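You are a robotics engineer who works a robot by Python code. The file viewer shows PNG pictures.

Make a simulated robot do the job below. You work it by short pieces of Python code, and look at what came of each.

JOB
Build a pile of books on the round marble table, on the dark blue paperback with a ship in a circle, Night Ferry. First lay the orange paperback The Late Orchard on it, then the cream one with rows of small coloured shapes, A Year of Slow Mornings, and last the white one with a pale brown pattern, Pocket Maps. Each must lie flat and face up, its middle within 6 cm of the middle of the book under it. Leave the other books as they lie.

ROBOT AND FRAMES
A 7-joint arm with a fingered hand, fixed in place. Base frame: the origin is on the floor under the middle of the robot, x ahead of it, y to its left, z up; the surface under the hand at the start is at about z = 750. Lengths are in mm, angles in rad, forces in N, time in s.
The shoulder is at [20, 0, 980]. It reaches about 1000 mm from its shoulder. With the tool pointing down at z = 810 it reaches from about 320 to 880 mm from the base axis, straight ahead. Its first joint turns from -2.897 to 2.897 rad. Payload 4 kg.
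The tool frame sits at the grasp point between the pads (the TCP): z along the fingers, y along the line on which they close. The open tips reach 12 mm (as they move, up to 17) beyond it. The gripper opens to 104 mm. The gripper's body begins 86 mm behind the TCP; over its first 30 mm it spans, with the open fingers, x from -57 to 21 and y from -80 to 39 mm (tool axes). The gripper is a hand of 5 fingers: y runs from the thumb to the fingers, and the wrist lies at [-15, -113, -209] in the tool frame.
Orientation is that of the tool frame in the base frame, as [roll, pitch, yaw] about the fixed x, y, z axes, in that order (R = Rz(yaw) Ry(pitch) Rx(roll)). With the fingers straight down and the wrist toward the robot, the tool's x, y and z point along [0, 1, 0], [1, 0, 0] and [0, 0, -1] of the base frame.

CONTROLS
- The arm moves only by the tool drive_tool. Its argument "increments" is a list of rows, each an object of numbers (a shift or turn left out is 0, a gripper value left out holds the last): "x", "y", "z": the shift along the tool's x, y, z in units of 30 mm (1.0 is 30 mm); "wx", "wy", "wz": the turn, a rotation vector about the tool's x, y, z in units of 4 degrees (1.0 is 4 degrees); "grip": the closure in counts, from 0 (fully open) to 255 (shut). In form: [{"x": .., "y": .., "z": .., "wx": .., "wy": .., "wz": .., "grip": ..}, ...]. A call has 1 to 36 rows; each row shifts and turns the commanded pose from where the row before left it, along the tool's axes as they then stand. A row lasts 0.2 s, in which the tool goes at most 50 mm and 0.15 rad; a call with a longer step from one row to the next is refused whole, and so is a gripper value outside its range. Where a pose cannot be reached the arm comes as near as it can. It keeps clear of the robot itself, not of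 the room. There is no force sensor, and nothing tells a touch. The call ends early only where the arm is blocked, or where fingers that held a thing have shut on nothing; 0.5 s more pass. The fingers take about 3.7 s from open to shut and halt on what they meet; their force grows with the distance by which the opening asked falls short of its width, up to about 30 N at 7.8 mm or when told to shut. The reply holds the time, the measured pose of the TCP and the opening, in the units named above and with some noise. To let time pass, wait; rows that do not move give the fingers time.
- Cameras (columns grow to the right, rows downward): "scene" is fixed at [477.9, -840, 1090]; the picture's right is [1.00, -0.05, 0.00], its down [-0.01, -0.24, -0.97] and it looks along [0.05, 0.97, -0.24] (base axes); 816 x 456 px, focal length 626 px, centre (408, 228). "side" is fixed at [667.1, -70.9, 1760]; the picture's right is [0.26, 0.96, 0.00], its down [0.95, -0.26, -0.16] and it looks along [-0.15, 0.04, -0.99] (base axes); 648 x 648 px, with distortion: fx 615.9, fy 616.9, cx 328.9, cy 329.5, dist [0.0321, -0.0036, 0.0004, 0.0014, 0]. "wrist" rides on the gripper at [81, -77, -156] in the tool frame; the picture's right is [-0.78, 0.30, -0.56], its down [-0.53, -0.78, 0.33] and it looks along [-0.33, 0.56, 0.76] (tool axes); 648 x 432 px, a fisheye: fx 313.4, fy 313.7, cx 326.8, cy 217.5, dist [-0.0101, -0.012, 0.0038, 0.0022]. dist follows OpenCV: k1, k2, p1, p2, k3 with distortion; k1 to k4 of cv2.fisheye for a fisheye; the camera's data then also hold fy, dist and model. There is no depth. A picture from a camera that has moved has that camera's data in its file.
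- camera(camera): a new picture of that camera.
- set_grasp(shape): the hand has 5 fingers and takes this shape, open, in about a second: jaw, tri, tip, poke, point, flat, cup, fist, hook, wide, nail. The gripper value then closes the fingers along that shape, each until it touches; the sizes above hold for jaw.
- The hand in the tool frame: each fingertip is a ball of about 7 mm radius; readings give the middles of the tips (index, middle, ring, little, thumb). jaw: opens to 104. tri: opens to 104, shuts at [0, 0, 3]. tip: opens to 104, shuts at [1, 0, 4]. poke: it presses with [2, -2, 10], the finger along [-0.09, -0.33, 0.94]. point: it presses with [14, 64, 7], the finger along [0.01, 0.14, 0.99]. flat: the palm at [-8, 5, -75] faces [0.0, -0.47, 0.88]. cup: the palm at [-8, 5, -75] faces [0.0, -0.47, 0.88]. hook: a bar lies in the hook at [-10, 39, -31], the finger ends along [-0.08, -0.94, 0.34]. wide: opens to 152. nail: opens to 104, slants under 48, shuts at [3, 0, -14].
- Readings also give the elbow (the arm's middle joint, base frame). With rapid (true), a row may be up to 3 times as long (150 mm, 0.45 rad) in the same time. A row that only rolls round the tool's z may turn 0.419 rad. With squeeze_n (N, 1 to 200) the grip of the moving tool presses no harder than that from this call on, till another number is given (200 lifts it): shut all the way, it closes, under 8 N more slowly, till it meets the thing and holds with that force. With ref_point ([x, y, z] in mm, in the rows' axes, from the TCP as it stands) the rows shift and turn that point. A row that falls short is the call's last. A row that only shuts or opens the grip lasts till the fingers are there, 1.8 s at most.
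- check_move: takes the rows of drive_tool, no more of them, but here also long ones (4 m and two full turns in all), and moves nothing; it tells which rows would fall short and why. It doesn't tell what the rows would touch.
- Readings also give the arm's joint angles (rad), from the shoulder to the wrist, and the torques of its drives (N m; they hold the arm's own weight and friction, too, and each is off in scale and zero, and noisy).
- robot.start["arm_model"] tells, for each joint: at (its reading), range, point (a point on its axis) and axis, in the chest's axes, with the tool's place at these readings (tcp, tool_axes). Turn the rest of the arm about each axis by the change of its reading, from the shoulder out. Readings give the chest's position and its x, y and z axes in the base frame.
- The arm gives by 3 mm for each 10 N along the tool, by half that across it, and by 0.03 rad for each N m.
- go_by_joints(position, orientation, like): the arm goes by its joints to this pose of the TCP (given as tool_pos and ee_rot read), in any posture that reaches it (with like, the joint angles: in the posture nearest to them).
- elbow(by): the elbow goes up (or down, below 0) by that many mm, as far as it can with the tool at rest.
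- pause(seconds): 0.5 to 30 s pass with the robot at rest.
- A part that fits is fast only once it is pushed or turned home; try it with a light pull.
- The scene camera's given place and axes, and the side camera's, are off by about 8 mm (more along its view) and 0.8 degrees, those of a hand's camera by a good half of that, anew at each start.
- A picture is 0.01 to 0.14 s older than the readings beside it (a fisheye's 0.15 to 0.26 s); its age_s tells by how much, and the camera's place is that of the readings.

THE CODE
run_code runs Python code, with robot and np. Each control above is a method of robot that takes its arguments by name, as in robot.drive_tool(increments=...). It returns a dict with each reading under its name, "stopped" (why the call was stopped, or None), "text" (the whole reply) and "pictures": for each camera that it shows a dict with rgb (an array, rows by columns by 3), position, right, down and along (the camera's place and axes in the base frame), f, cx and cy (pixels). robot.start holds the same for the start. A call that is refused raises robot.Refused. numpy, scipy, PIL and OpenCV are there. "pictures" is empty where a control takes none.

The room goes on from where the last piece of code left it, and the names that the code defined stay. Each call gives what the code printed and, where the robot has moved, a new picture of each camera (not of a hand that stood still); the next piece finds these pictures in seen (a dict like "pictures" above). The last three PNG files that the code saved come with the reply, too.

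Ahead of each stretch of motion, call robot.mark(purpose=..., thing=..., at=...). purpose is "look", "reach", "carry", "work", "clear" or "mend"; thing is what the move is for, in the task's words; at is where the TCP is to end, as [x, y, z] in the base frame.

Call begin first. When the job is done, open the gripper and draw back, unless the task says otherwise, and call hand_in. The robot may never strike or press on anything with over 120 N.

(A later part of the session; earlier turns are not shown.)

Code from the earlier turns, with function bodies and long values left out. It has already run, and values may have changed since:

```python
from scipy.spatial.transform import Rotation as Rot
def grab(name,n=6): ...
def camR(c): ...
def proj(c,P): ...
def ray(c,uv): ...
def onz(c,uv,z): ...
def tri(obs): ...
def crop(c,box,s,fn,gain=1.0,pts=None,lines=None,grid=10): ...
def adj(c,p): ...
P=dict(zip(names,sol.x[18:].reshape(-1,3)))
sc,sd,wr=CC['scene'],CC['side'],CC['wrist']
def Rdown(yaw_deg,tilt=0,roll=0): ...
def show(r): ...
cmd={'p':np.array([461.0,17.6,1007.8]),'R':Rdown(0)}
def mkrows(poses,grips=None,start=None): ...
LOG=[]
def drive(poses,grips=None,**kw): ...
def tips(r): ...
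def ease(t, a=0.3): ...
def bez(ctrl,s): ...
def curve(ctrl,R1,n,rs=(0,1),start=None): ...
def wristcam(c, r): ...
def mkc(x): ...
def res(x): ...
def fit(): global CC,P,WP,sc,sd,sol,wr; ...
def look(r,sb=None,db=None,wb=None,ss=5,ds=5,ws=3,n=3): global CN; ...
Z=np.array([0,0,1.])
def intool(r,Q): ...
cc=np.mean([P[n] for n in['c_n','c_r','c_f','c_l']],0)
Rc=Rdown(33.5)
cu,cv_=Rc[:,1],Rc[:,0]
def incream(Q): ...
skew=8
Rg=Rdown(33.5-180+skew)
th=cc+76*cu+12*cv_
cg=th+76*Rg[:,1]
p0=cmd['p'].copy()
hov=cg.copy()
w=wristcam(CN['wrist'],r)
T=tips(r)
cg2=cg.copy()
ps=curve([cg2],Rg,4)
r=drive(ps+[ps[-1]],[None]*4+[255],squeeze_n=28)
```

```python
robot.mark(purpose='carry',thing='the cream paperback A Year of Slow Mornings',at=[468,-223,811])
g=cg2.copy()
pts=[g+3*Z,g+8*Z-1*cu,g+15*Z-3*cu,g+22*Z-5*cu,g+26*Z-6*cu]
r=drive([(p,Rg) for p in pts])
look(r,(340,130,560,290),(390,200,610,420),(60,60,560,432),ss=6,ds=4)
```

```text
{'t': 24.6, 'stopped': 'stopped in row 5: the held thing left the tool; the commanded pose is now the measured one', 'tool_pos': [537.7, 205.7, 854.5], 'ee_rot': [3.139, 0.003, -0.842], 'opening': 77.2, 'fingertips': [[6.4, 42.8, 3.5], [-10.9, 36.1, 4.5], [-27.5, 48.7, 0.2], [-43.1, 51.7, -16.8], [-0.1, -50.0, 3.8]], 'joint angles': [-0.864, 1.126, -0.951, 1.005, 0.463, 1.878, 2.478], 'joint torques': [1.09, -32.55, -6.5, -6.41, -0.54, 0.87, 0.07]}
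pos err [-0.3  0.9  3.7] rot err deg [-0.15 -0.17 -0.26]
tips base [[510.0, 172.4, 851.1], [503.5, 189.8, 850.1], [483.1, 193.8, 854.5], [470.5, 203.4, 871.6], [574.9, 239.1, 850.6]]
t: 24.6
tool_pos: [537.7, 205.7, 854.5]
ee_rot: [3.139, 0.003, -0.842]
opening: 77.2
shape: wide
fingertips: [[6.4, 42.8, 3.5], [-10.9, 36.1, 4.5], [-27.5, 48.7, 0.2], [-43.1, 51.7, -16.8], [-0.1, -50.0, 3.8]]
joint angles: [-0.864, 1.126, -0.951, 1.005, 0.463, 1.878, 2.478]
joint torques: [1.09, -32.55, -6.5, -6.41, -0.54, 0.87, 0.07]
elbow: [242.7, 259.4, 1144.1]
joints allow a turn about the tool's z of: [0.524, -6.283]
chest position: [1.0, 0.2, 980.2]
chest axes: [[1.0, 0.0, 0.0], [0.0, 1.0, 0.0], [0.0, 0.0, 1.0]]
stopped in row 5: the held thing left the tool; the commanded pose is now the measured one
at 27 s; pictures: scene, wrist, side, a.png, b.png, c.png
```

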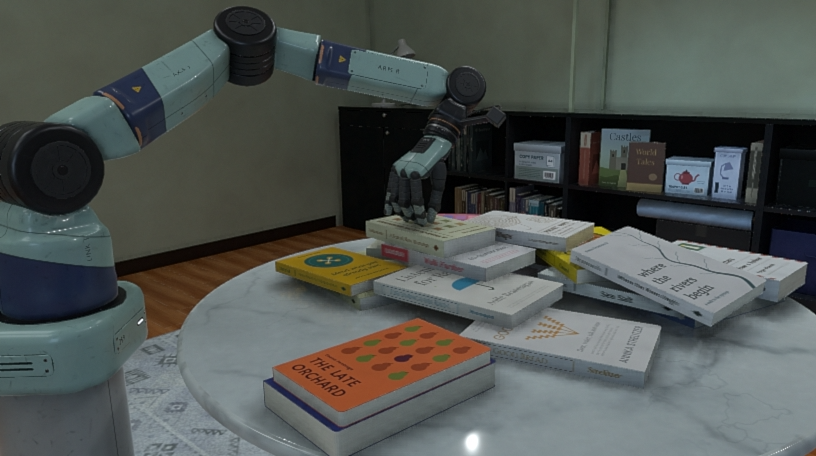

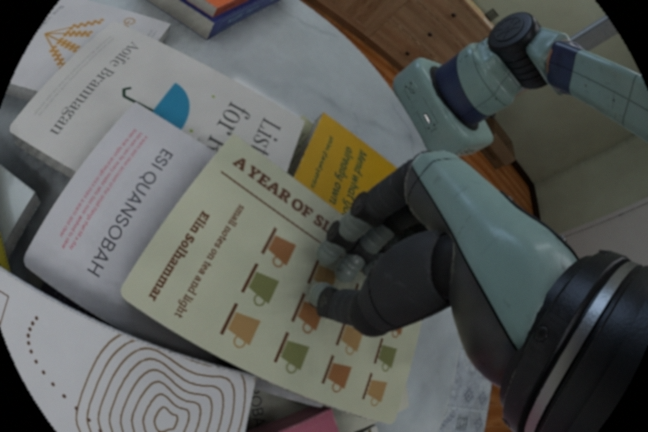

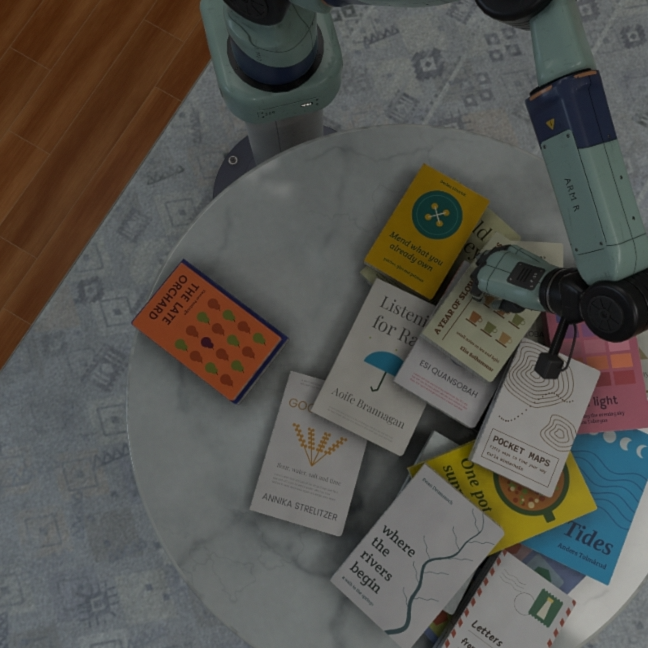

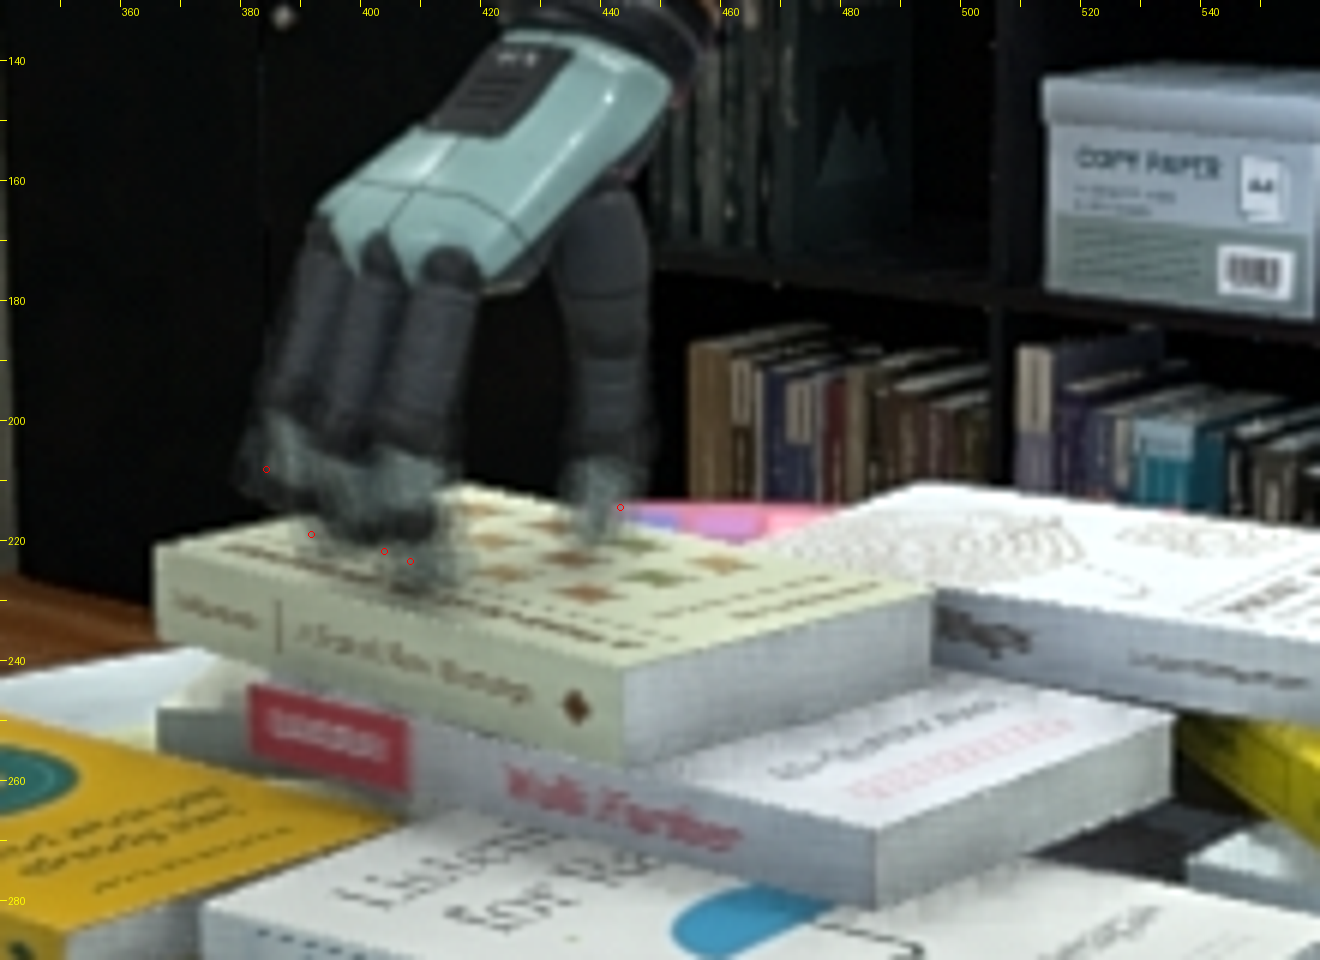

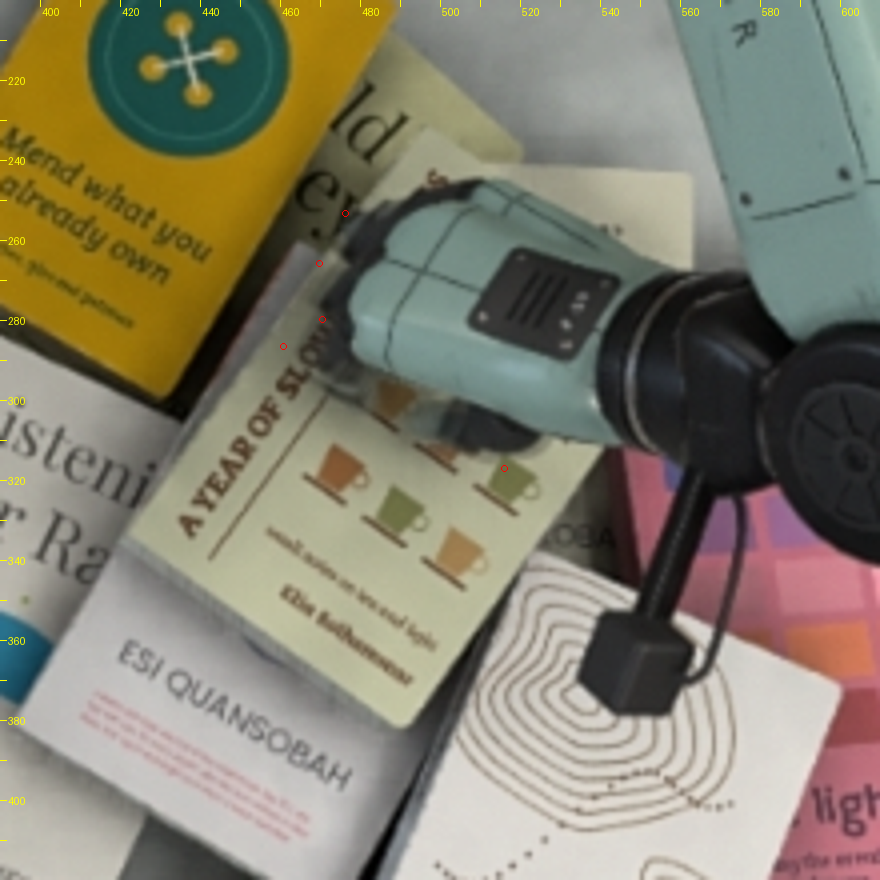

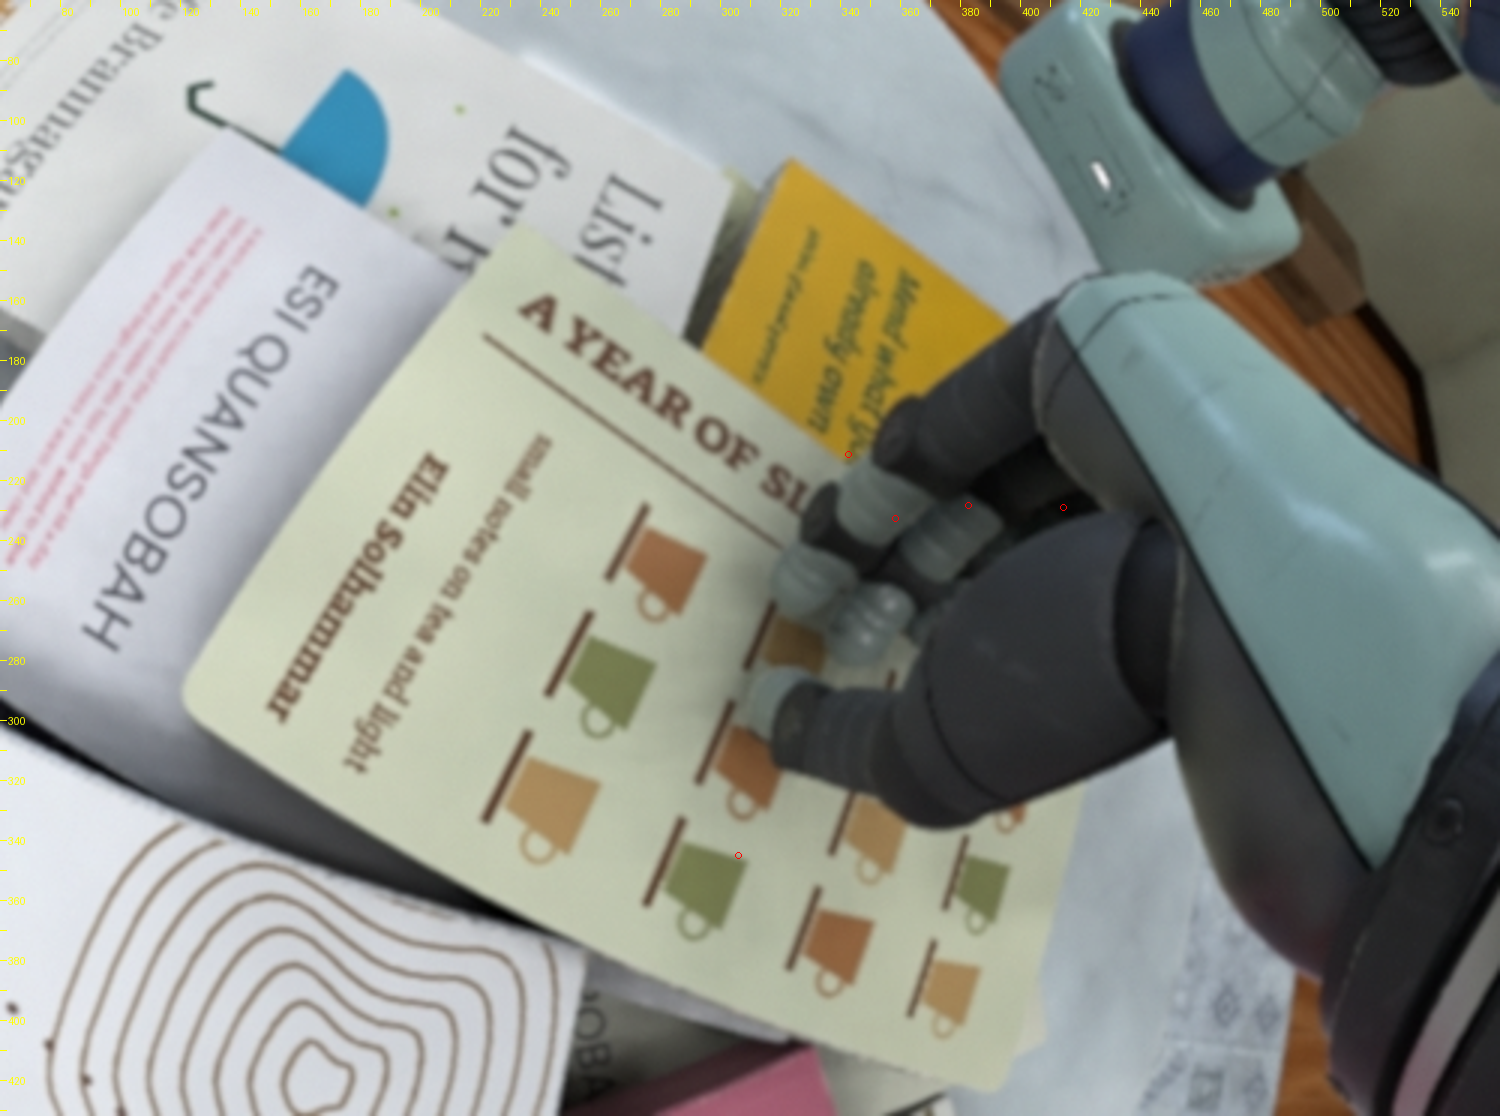

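```python
cmd['p']=np.array(r['tool_pos']); cmd['R']=Rot.from_euler('xyz',r['ee_rot']).as_matrix()
robot.mark(purpose='mend',thing='the cream paperback A Year of Slow Mornings',at=[552,210,822])
r=drive([(cmd['p'],cmd['R'])],[70])
import time; time.sleep(1.5)
r=robot.camera(camera='scene'); print(r.keys()); print(r['text'])
C3={k:grab(k,4) for k in ['scene','side','wrist']}
crop(C3['scene'],(350,130,620,290),6,'a.png',1.7)
crop(C3['side'],(390,210,630,510),4,'b.png',1.7)
crop(C3['wrist'],(60,60,560,432),3,'c.png',1.4)
```

```text
{'t': 28.1, 'stopped': None, 'tool_pos': [537.4, 205.4, 853.3], 'ee_rot': [3.139, 0.003, -0.842], 'opening': 112.8, 'fingertips': [[6.4, 60.8, 0.8], [-11.5, 62.9, 1.6], [-27.9, 62.0, -1.4], [-43.9, 58.7, -19.7], [0.0, -62.8, -0.2]], 'joint angles': [-0.862, 1.127, -0.949, 1.005, 0.463, 1.878, 2.478], 'joint torques': [0.82, -31.83, -6.81, -6.09, -0.43, 0.77, 0.11]}
pos err [-0.3 -0.3 -1.2] rot err deg [0. 0. 0.]
tips base [[496.3, 160.1, 852.6], [482.8, 172.1, 851.9], [472.6, 184.9, 854.9], [464.5, 199.0, 873.3], [584.2, 247.2, 853.3]]
dict_keys(['stopped', 'text', 'taken', 'pictures'])
taken
at 28 s; pictures: scene, wrist, side, a.png, b.png, c.png
```

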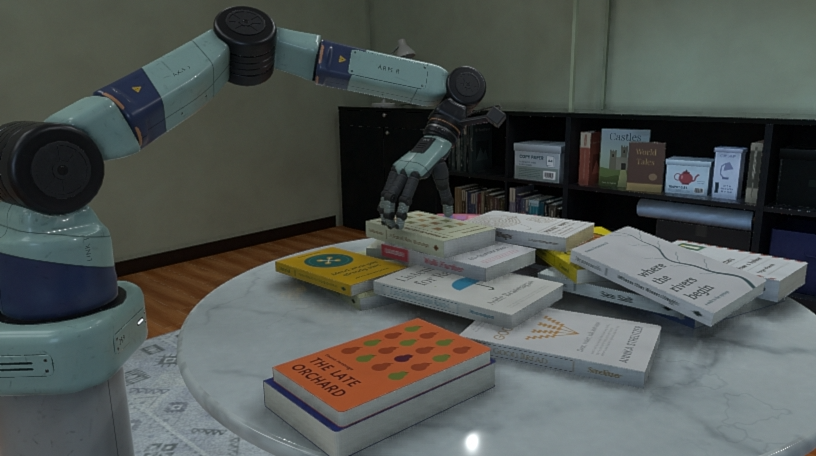

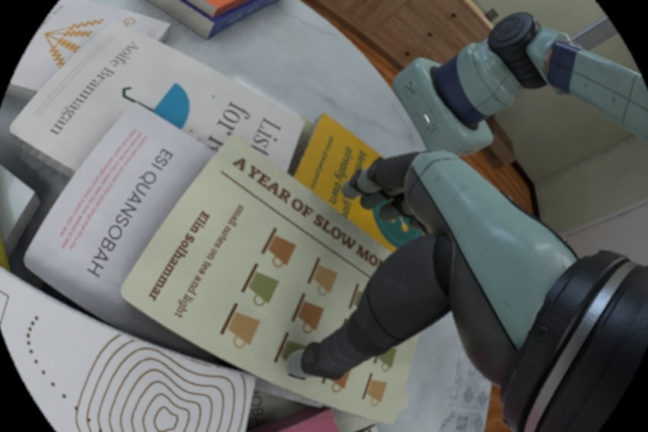

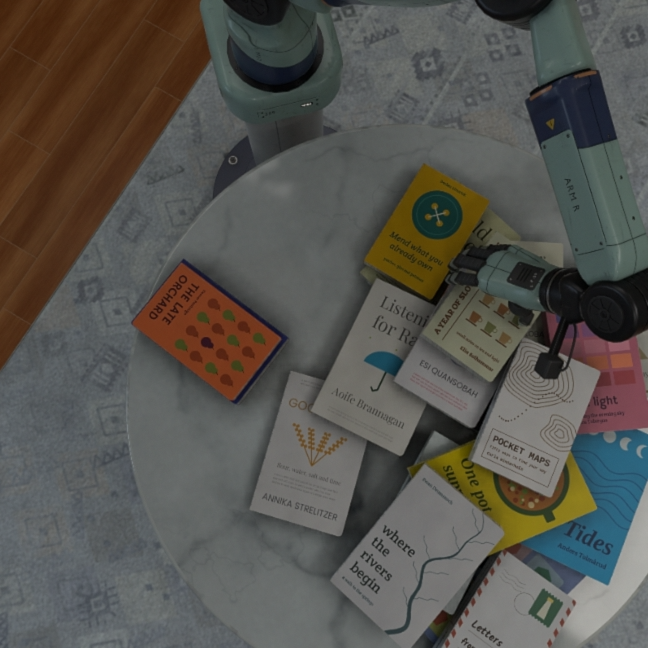

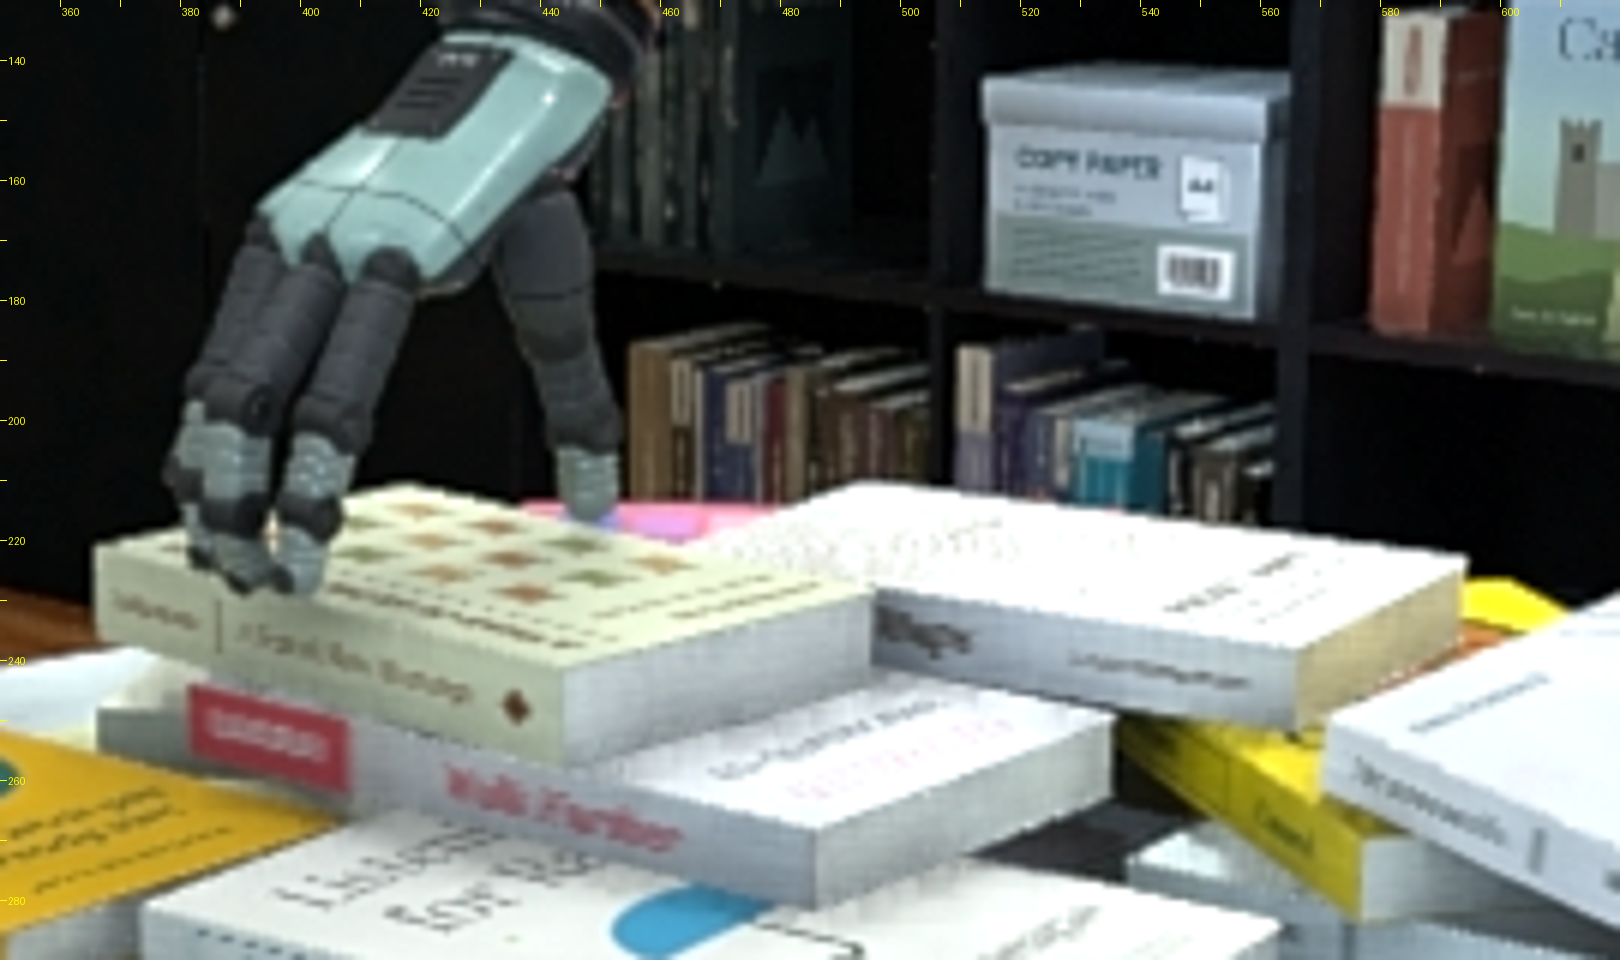

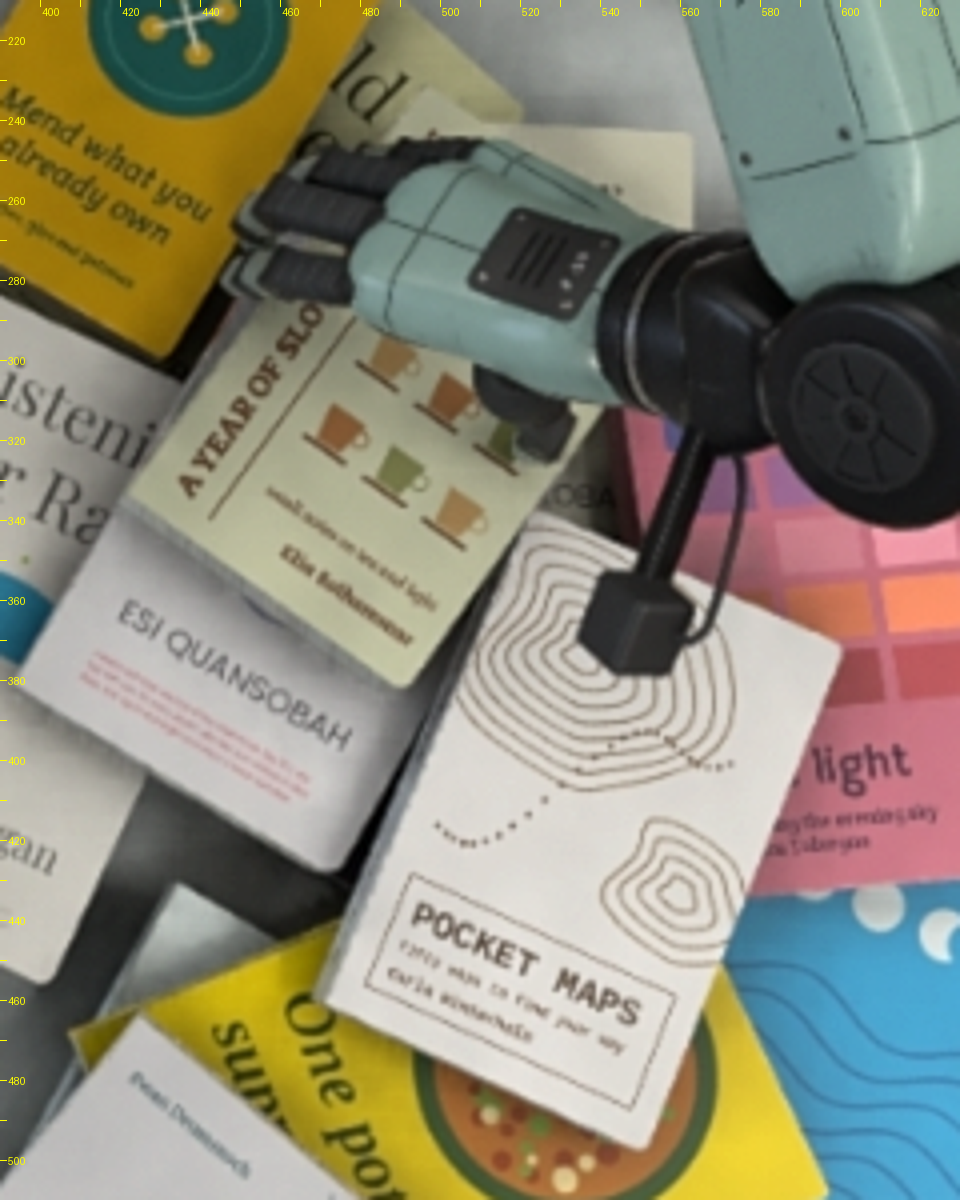

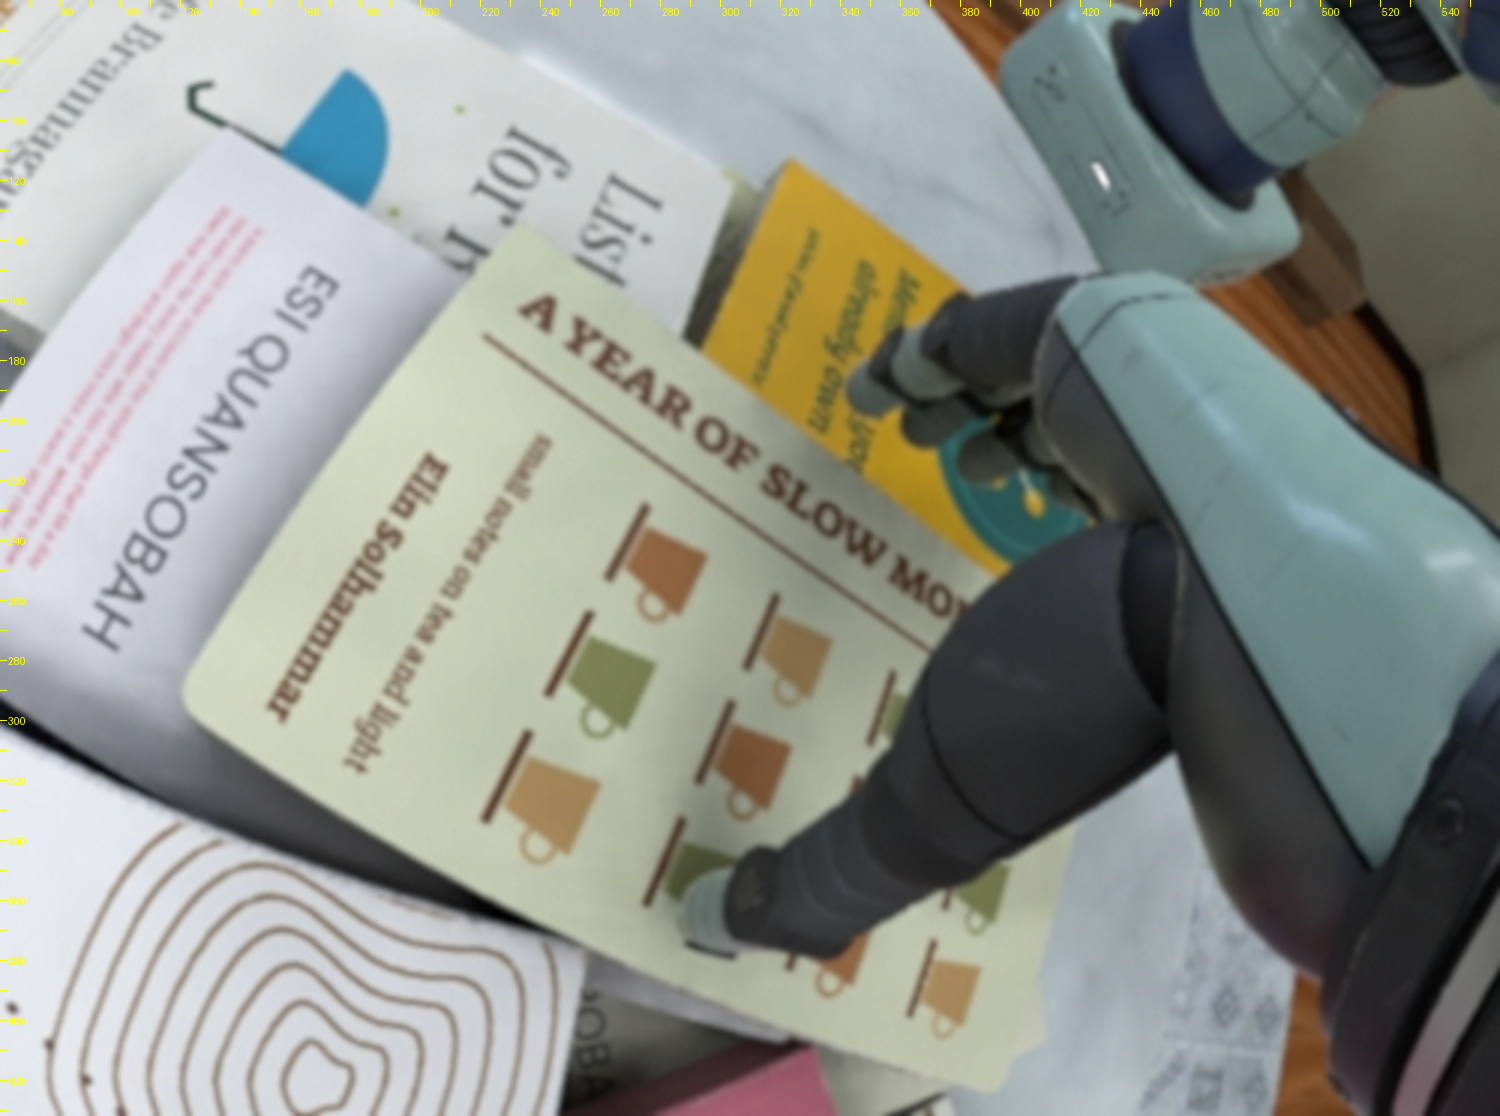

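```python
r=LOG[-1]; w=wristcam(C3['wrist'],r)
N={'c_l':[(sc,(365.7,221.2)),(sd,(496.3,232))],'c_n':[(sc,(443.8,241.7)),(sd,(422,333.5))],'c_r':[(sc,(496,228.3)),(sd,(491,383.5))],
   'p_n':[(sc,(566,238.3)),(sd,(471,459.8))],'p_r':[(sc,(595,222.7)),(sd,(551,498))],'p_f':[(sc,(494,210.3)),(sd,(601,372))]}
Q={}
for n,o in N.items(): Q[n],e=tri(o); print(n,Q[n].round(1),e)
Q['p_l']=onz(sd,(522.5,338),835); Q['c_f']=Q['c_l']+Q['c_r']-Q['c_n']
print('p_l',Q['p_l'],onz(w,(256,374.5),835)); print('c_f',Q['c_f'],onz(w,(393,425),839)); print('c_n',onz(w,(233.7,133.7),839),'c_r',onz(w,(117.5,295),839))
print('tips px',proj(w,tips(r)).round(1))
cc=np.mean([Q[n] for n in['c_n','c_r','c_f','c_l']],0); v=Q['c_l']-Q['c_n']; cy=np.degrees(np.arctan2(v[1],v[0]))-90
Rc=Rdown(cy); cu,cv_=Rc[:,1],Rc[:,0]; print(cc,cy)
for n in['p_l','p_f','p_n','p_r']: print(n,incream(Q[n]))
print('ESI corner',incream(onz(w,(322,407),811.5)),incream(onz(w,(254,389),811.5)))
print('ESI left',incream(onz(sd,(464,260),811.5)),incream(P['e_n']))
print('pink',incream(onz(sd,(545,301),811)),incream(onz(sd,(552,347),811)))
print('TCP',incream(r['tool_pos']),[incream(t) for t in tips(r)])
```

```text
c_l [437.3 253.1 837.9] [array([0.5, 0.1]), array([-0.1, -0.5])]
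c_n [562.4  99.1 838.1] [array([0.1, 0. ]), array([ 0. , -0.1])]
c_r [659.3 177.9 838.3] [array([0.6, 0.1]), array([-0.1, -0.7])]
p_n [760.1 118.1 834.2] [array([-0.4,  0. ]), array([0. , 0.4])]
p_r [839.2 213.6 836. ] [array([-0.2,  0. ]), array([0. , 0.2])]
p_f [683.6 341.7 834.2] [array([0.1, 0. ]), array([-0. , -0.1])]
p_l [606.29089678 244.20448996 835.        ] [604.48623563 244.50055825 835.        ]
c_f [534.14641067 331.92079705 838.16942019] [533.43362533 332.82409337 839.        ]
c_n [562.14949243  98.08989759 839.        ] c_r [660.10727157 177.60210745 839.        ]
tips px [[350.9 190.9]
 [369.1 202.8]
 [387.1 214.2]
 [418.3 220.9]
 [301.3 365.6]]
[548.2904092  215.53055887 838.12026894] 39.097709538068074
p_l [ 63.1 -14.3 835. ]
p_f [184.6  12.6 834.2]
p_n [ 103.  -209.2  834.2]
p_r [ 224.5 -184.9  836. ]
ESI corner [ 64.2  53.  811.5] [ 7.020e+01 -8.000e-01  8.115e+02]
ESI left [-76.   41.8 811.5] [ -53.7 -179.3  811.5]
pink [ 62.7  62.3 811. ] [111.1   8.2 811. ]
TCP [-14.8  -1.  853.3] [array([-75.3, -10.2, 852.6]), array([-78.2,   7.6, 851.9]), array([-78.1,  24. , 854.9]), array([-75.5,  40.1, 873.3]), array([ 47.9,   1.9, 853.3])]
at 28 s; pictures: none, as the robot has not moved
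```

```python
Rg=Rdown(cy-180+3,tilt=3,roll=-5)
e=Rg@np.array([-11,69,-19.]); t=Rg@np.array([-0.7,-79.4,-10.3])
cg=cc+cu*(-62.3-e@cu)+cv_*(2.2-t@cv_); cg[2]=838.5-e[2]
FT=np.array([[5.6,77.2,-10.0],[-11.0,78.4,-8.6],[-27.5,78.5,-12.8],[-44.3,73.7,-32.9],[-0.7,-79.4,-10.3],[0,-64,-1]])
print(cg,[incream(cg+Rg@f) for f in FT])
robot.mark(purpose='mend',thing='the cream paperback A Year of Slow Mornings',at=[float(v) for v in cg.round()])
a=cg-3*cu
ps=curve([a+[0,0,34],a+[0,0,28],a+[0,0,4]],Rg,9,rs=(0,0.55))+[(cg-1*cu+Z,Rg),(cg,Rg)]
for p,Rr in ps: print(incream(p+Rr@FT[4]),incream(p+Rr@FT[0]))
r=drive(ps+[ps[-1]],[16]*len(ps)+[255],squeeze_n=22)
print([incream(t) for t in tips(r)])
look(r,(350,140,540,280),(400,200,620,420),(60,60,560,432),ss=7,ds=4)
```

```text
[555.61344708 219.26323101 822.25202218] [array([-69.1, -12.2, 827.7]), array([-71.2,   4.3, 827.7]), array([-72.4,  20.4, 833.3]), array([-69.5,  35.5, 855. ]), array([ 86.7,   2.2, 836.7]), array([ 71.8,   1.5, 826.6])]
max step 6.8 max turn 0.025
[ 66.1   3.3 865.3] [-90.1 -10.4 864.2]
[ 69.7   3.1 866.5] [-86.4 -10.9 863.2]
[ 75.6   2.7 867.1] [-80.3 -11.5 861.4]
[ 81.    2.4 864.6] [-74.9 -12.  856.6]
[ 83.    2.2 858.7] [-72.8 -12.2 849.6]
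[ 83.6   2.2 851.9] [-72.2 -12.2 842.9]
[ 83.7   2.2 845.7] [-72.1 -12.2 836.7]
[ 83.7   2.2 842. ] [-72.1 -12.2 832.9]
[ 83.7   2.2 840.7] [-72.1 -12.2 831.7]
[ 85.7   2.2 837.7] [-70.1 -12.2 828.7]
[ 86.7   2.2 836.7] [-69.1 -12.2 827.7]
{'t': 32.9, 'stopped': None, 'tool_pos': [555.4, 217.7, 822.3], 'ee_rot': [-3.091, 0.085, -0.833], 'opening': 132.8, 'fingertips': [[6.6, 73.9, -7.5], [-10.9, 73.0, -6.0], [-26.7, 71.3, -8.3], [-43.2, 68.1, -26.7], [0.1, -63.2, -3.4]], 'joint angles': [-0.792, 1.173, -0.888, 0.934, 0.532, 1.857, 2.466], 'joint torques': [0.54, -30.92, -5.23, -5.76, -0.01, 0.34, 0.02]}
pos err [-0.2 -1.6  0. ] rot err deg [-0.11  0.13  0.08]
tips base [[505.1, 162.7, 825.5], [494.1, 176.3, 825.5], [484.8, 188.9, 829.2], [476.4, 201.4, 849.1], [602.4, 259.6, 828.9]]
[array([-66.8, -13.8, 825.5]), array([-66.8,   3.8, 825.5]), array([-66.1,  19.4, 829.2]), array([-64.6,  34.4, 849.1]), array([ 69.8,   0. , 828.9])]
at 33 s; pictures: scene, wrist, side, a.png, b.png, c.png
```

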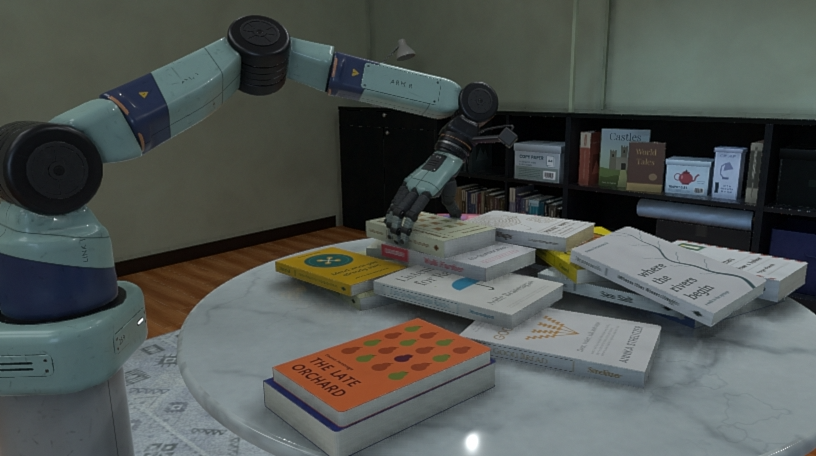

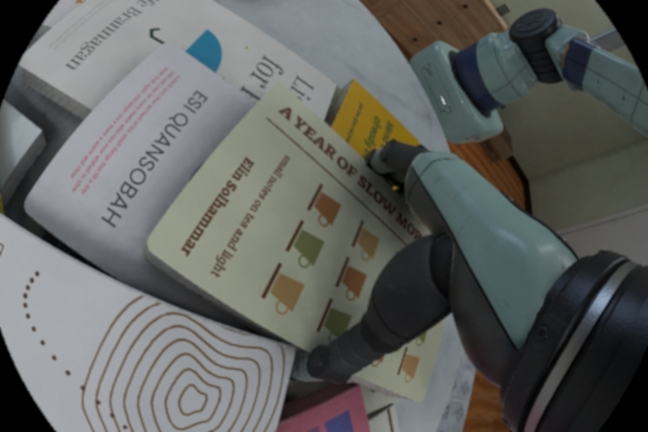

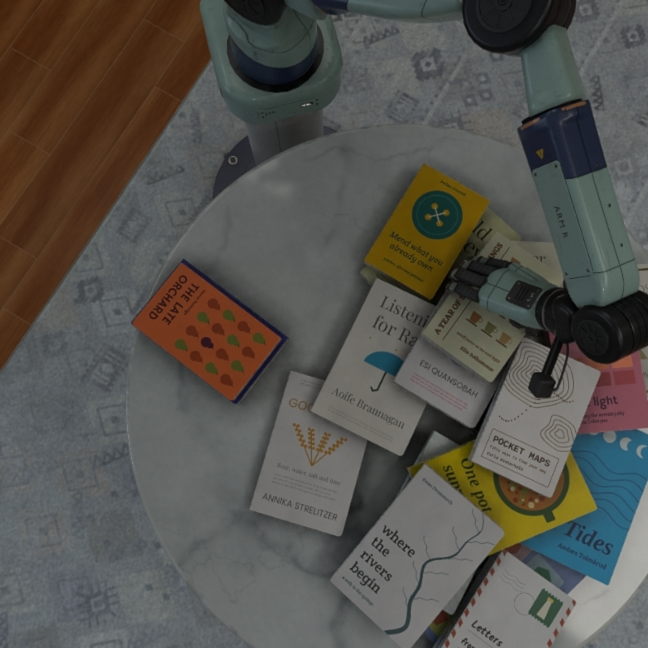

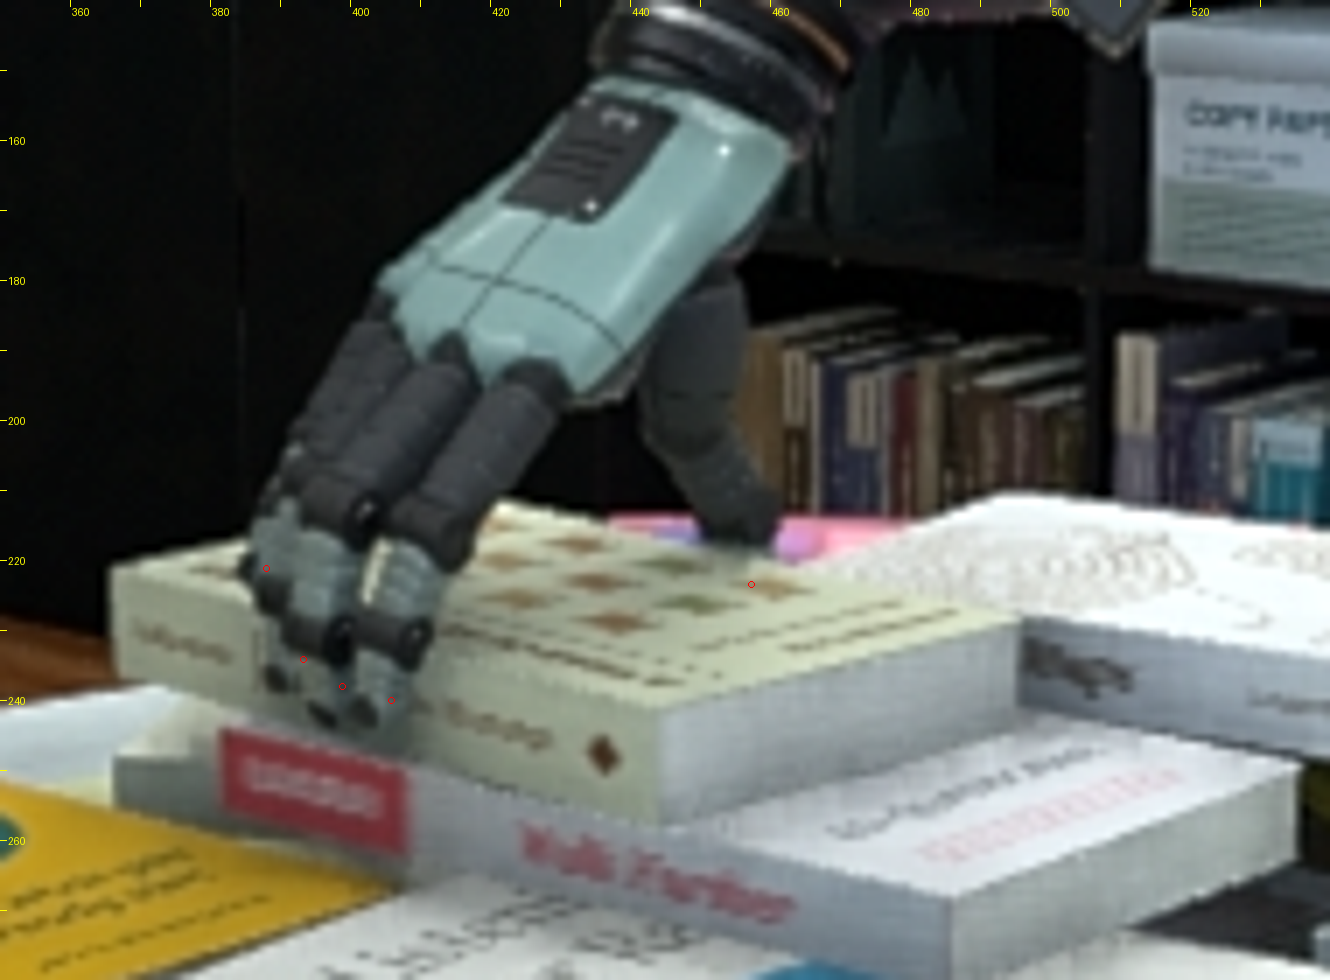

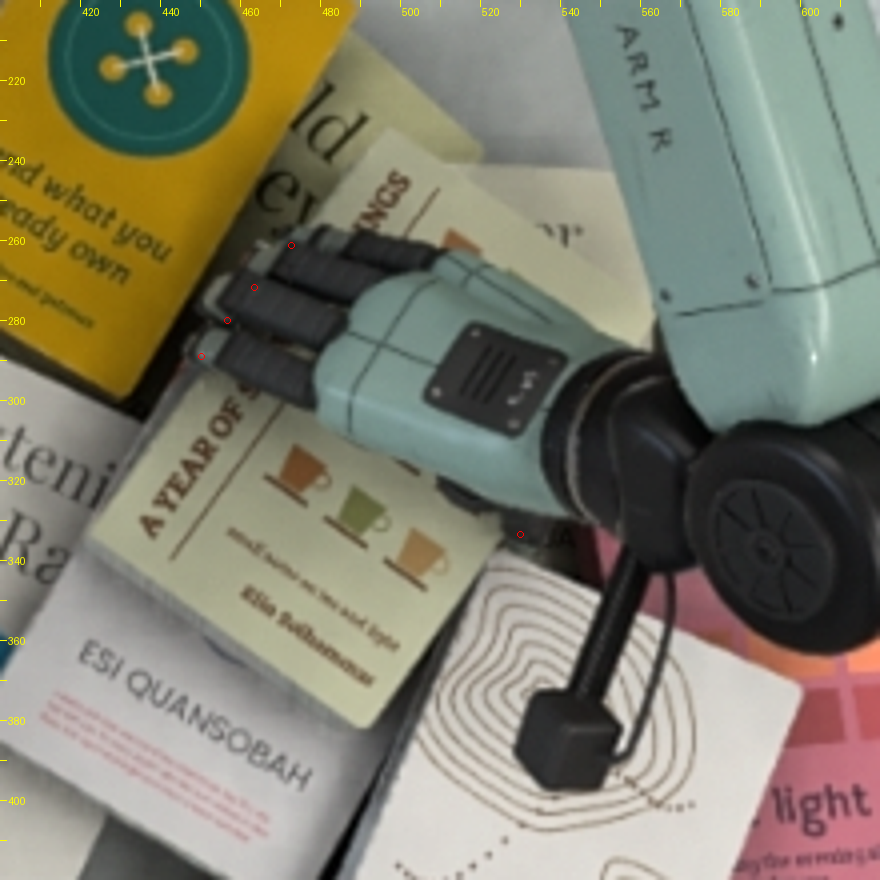

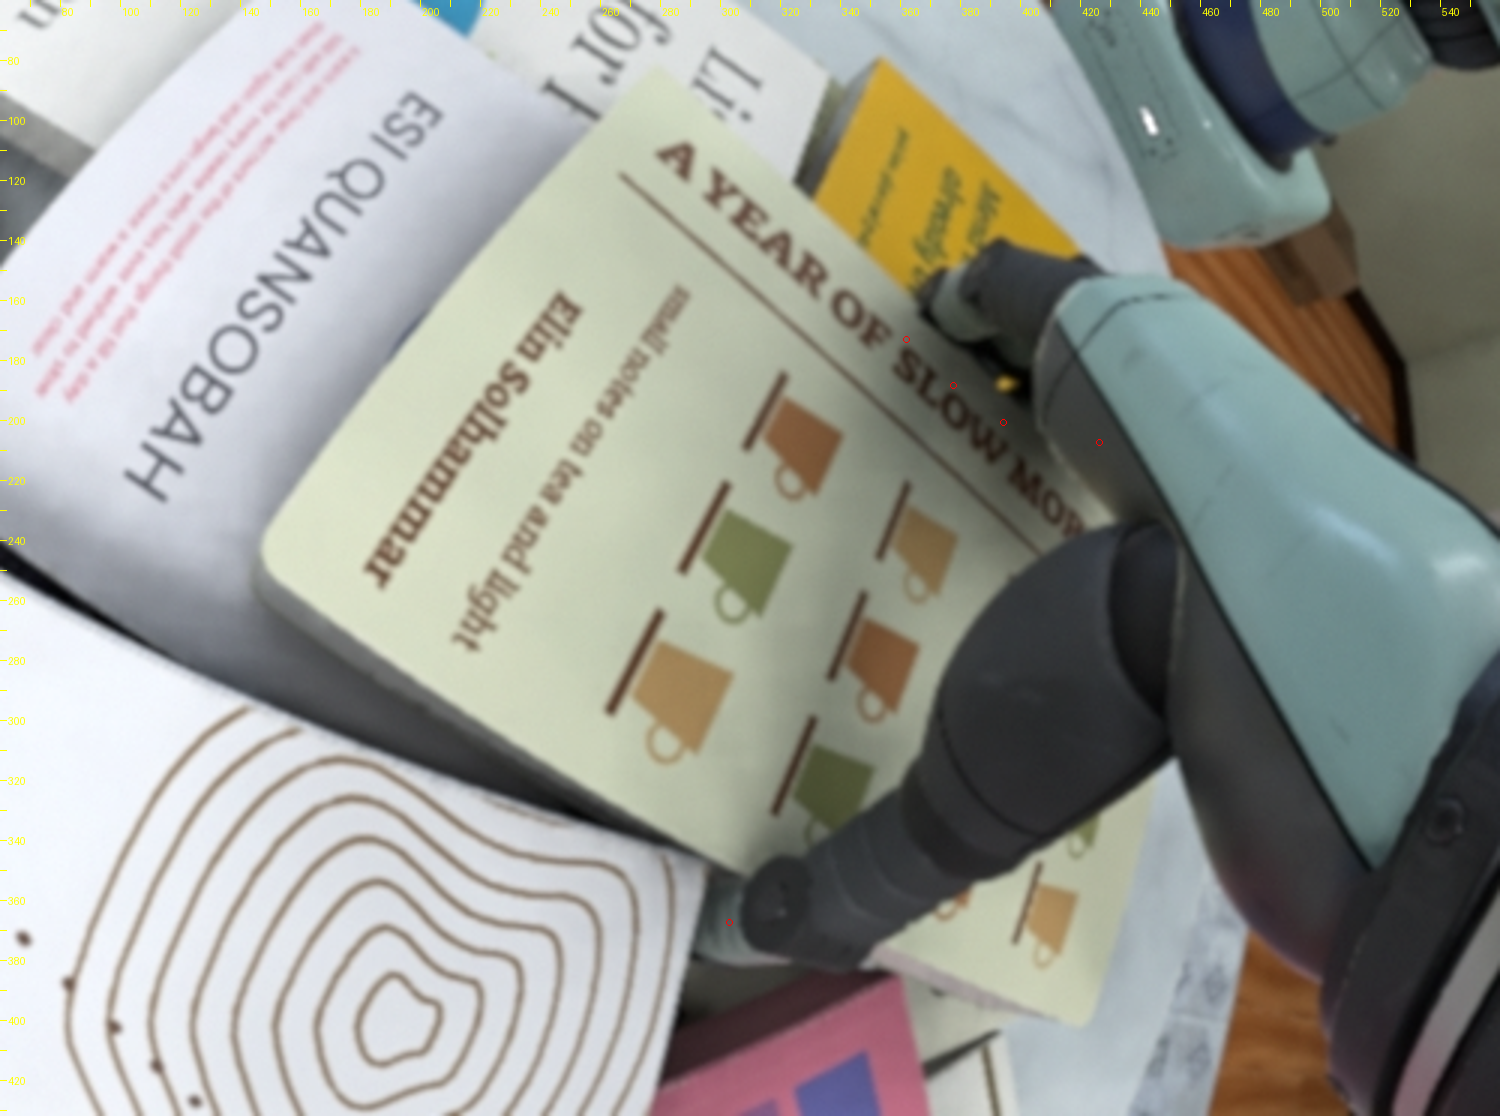

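```python
robot.mark(purpose='carry',thing='the cream paperback A Year of Slow Mornings',at=[464,-217,807])
g=cg.copy(); Wprev=CN['wrist']; rg2=r
pts=[g+2*Z-0.5*cu,g+4.5*Z-1.5*cu,g+7.5*Z-3*cu,g+11*Z-4.5*cu,g+14*Z-6*cu]
r=drive([(p,Rg) for p in pts])
look(r,(350,140,540,280),(400,200,620,420),(60,60,560,432),ss=7,ds=4)
```

```text
{'t': 34.5, 'stopped': None, 'tool_pos': [550.8, 214.8, 836.1], 'ee_rot': [-3.085, 0.085, -0.833], 'opening': 132.2, 'fingertips': [[6.6, 73.9, -7.5], [-11.4, 73.0, -5.1], [-26.7, 71.3, -8.3], [-43.2, 68.1, -26.7], [-1.4, -64.1, -2.2]], 'joint angles': [-0.805, 1.141, -0.897, 0.963, 0.52, 1.857, 2.456], 'joint torques': [1.33, -34.42, -6.81, -7.29, -0.55, 1.27, 0.07]}
pos err [-0.2 -0.7 -0.2] rot err deg [0.24 0.13 0.08]
tips base [[500.5, 159.8, 838.8], [489.1, 173.9, 838.0], [480.1, 186.0, 842.6], [471.7, 198.5, 862.5], [597.5, 258.4, 842.0]]
at 35 s; pictures: scene, wrist, side, a.png, b.png, c.png
```

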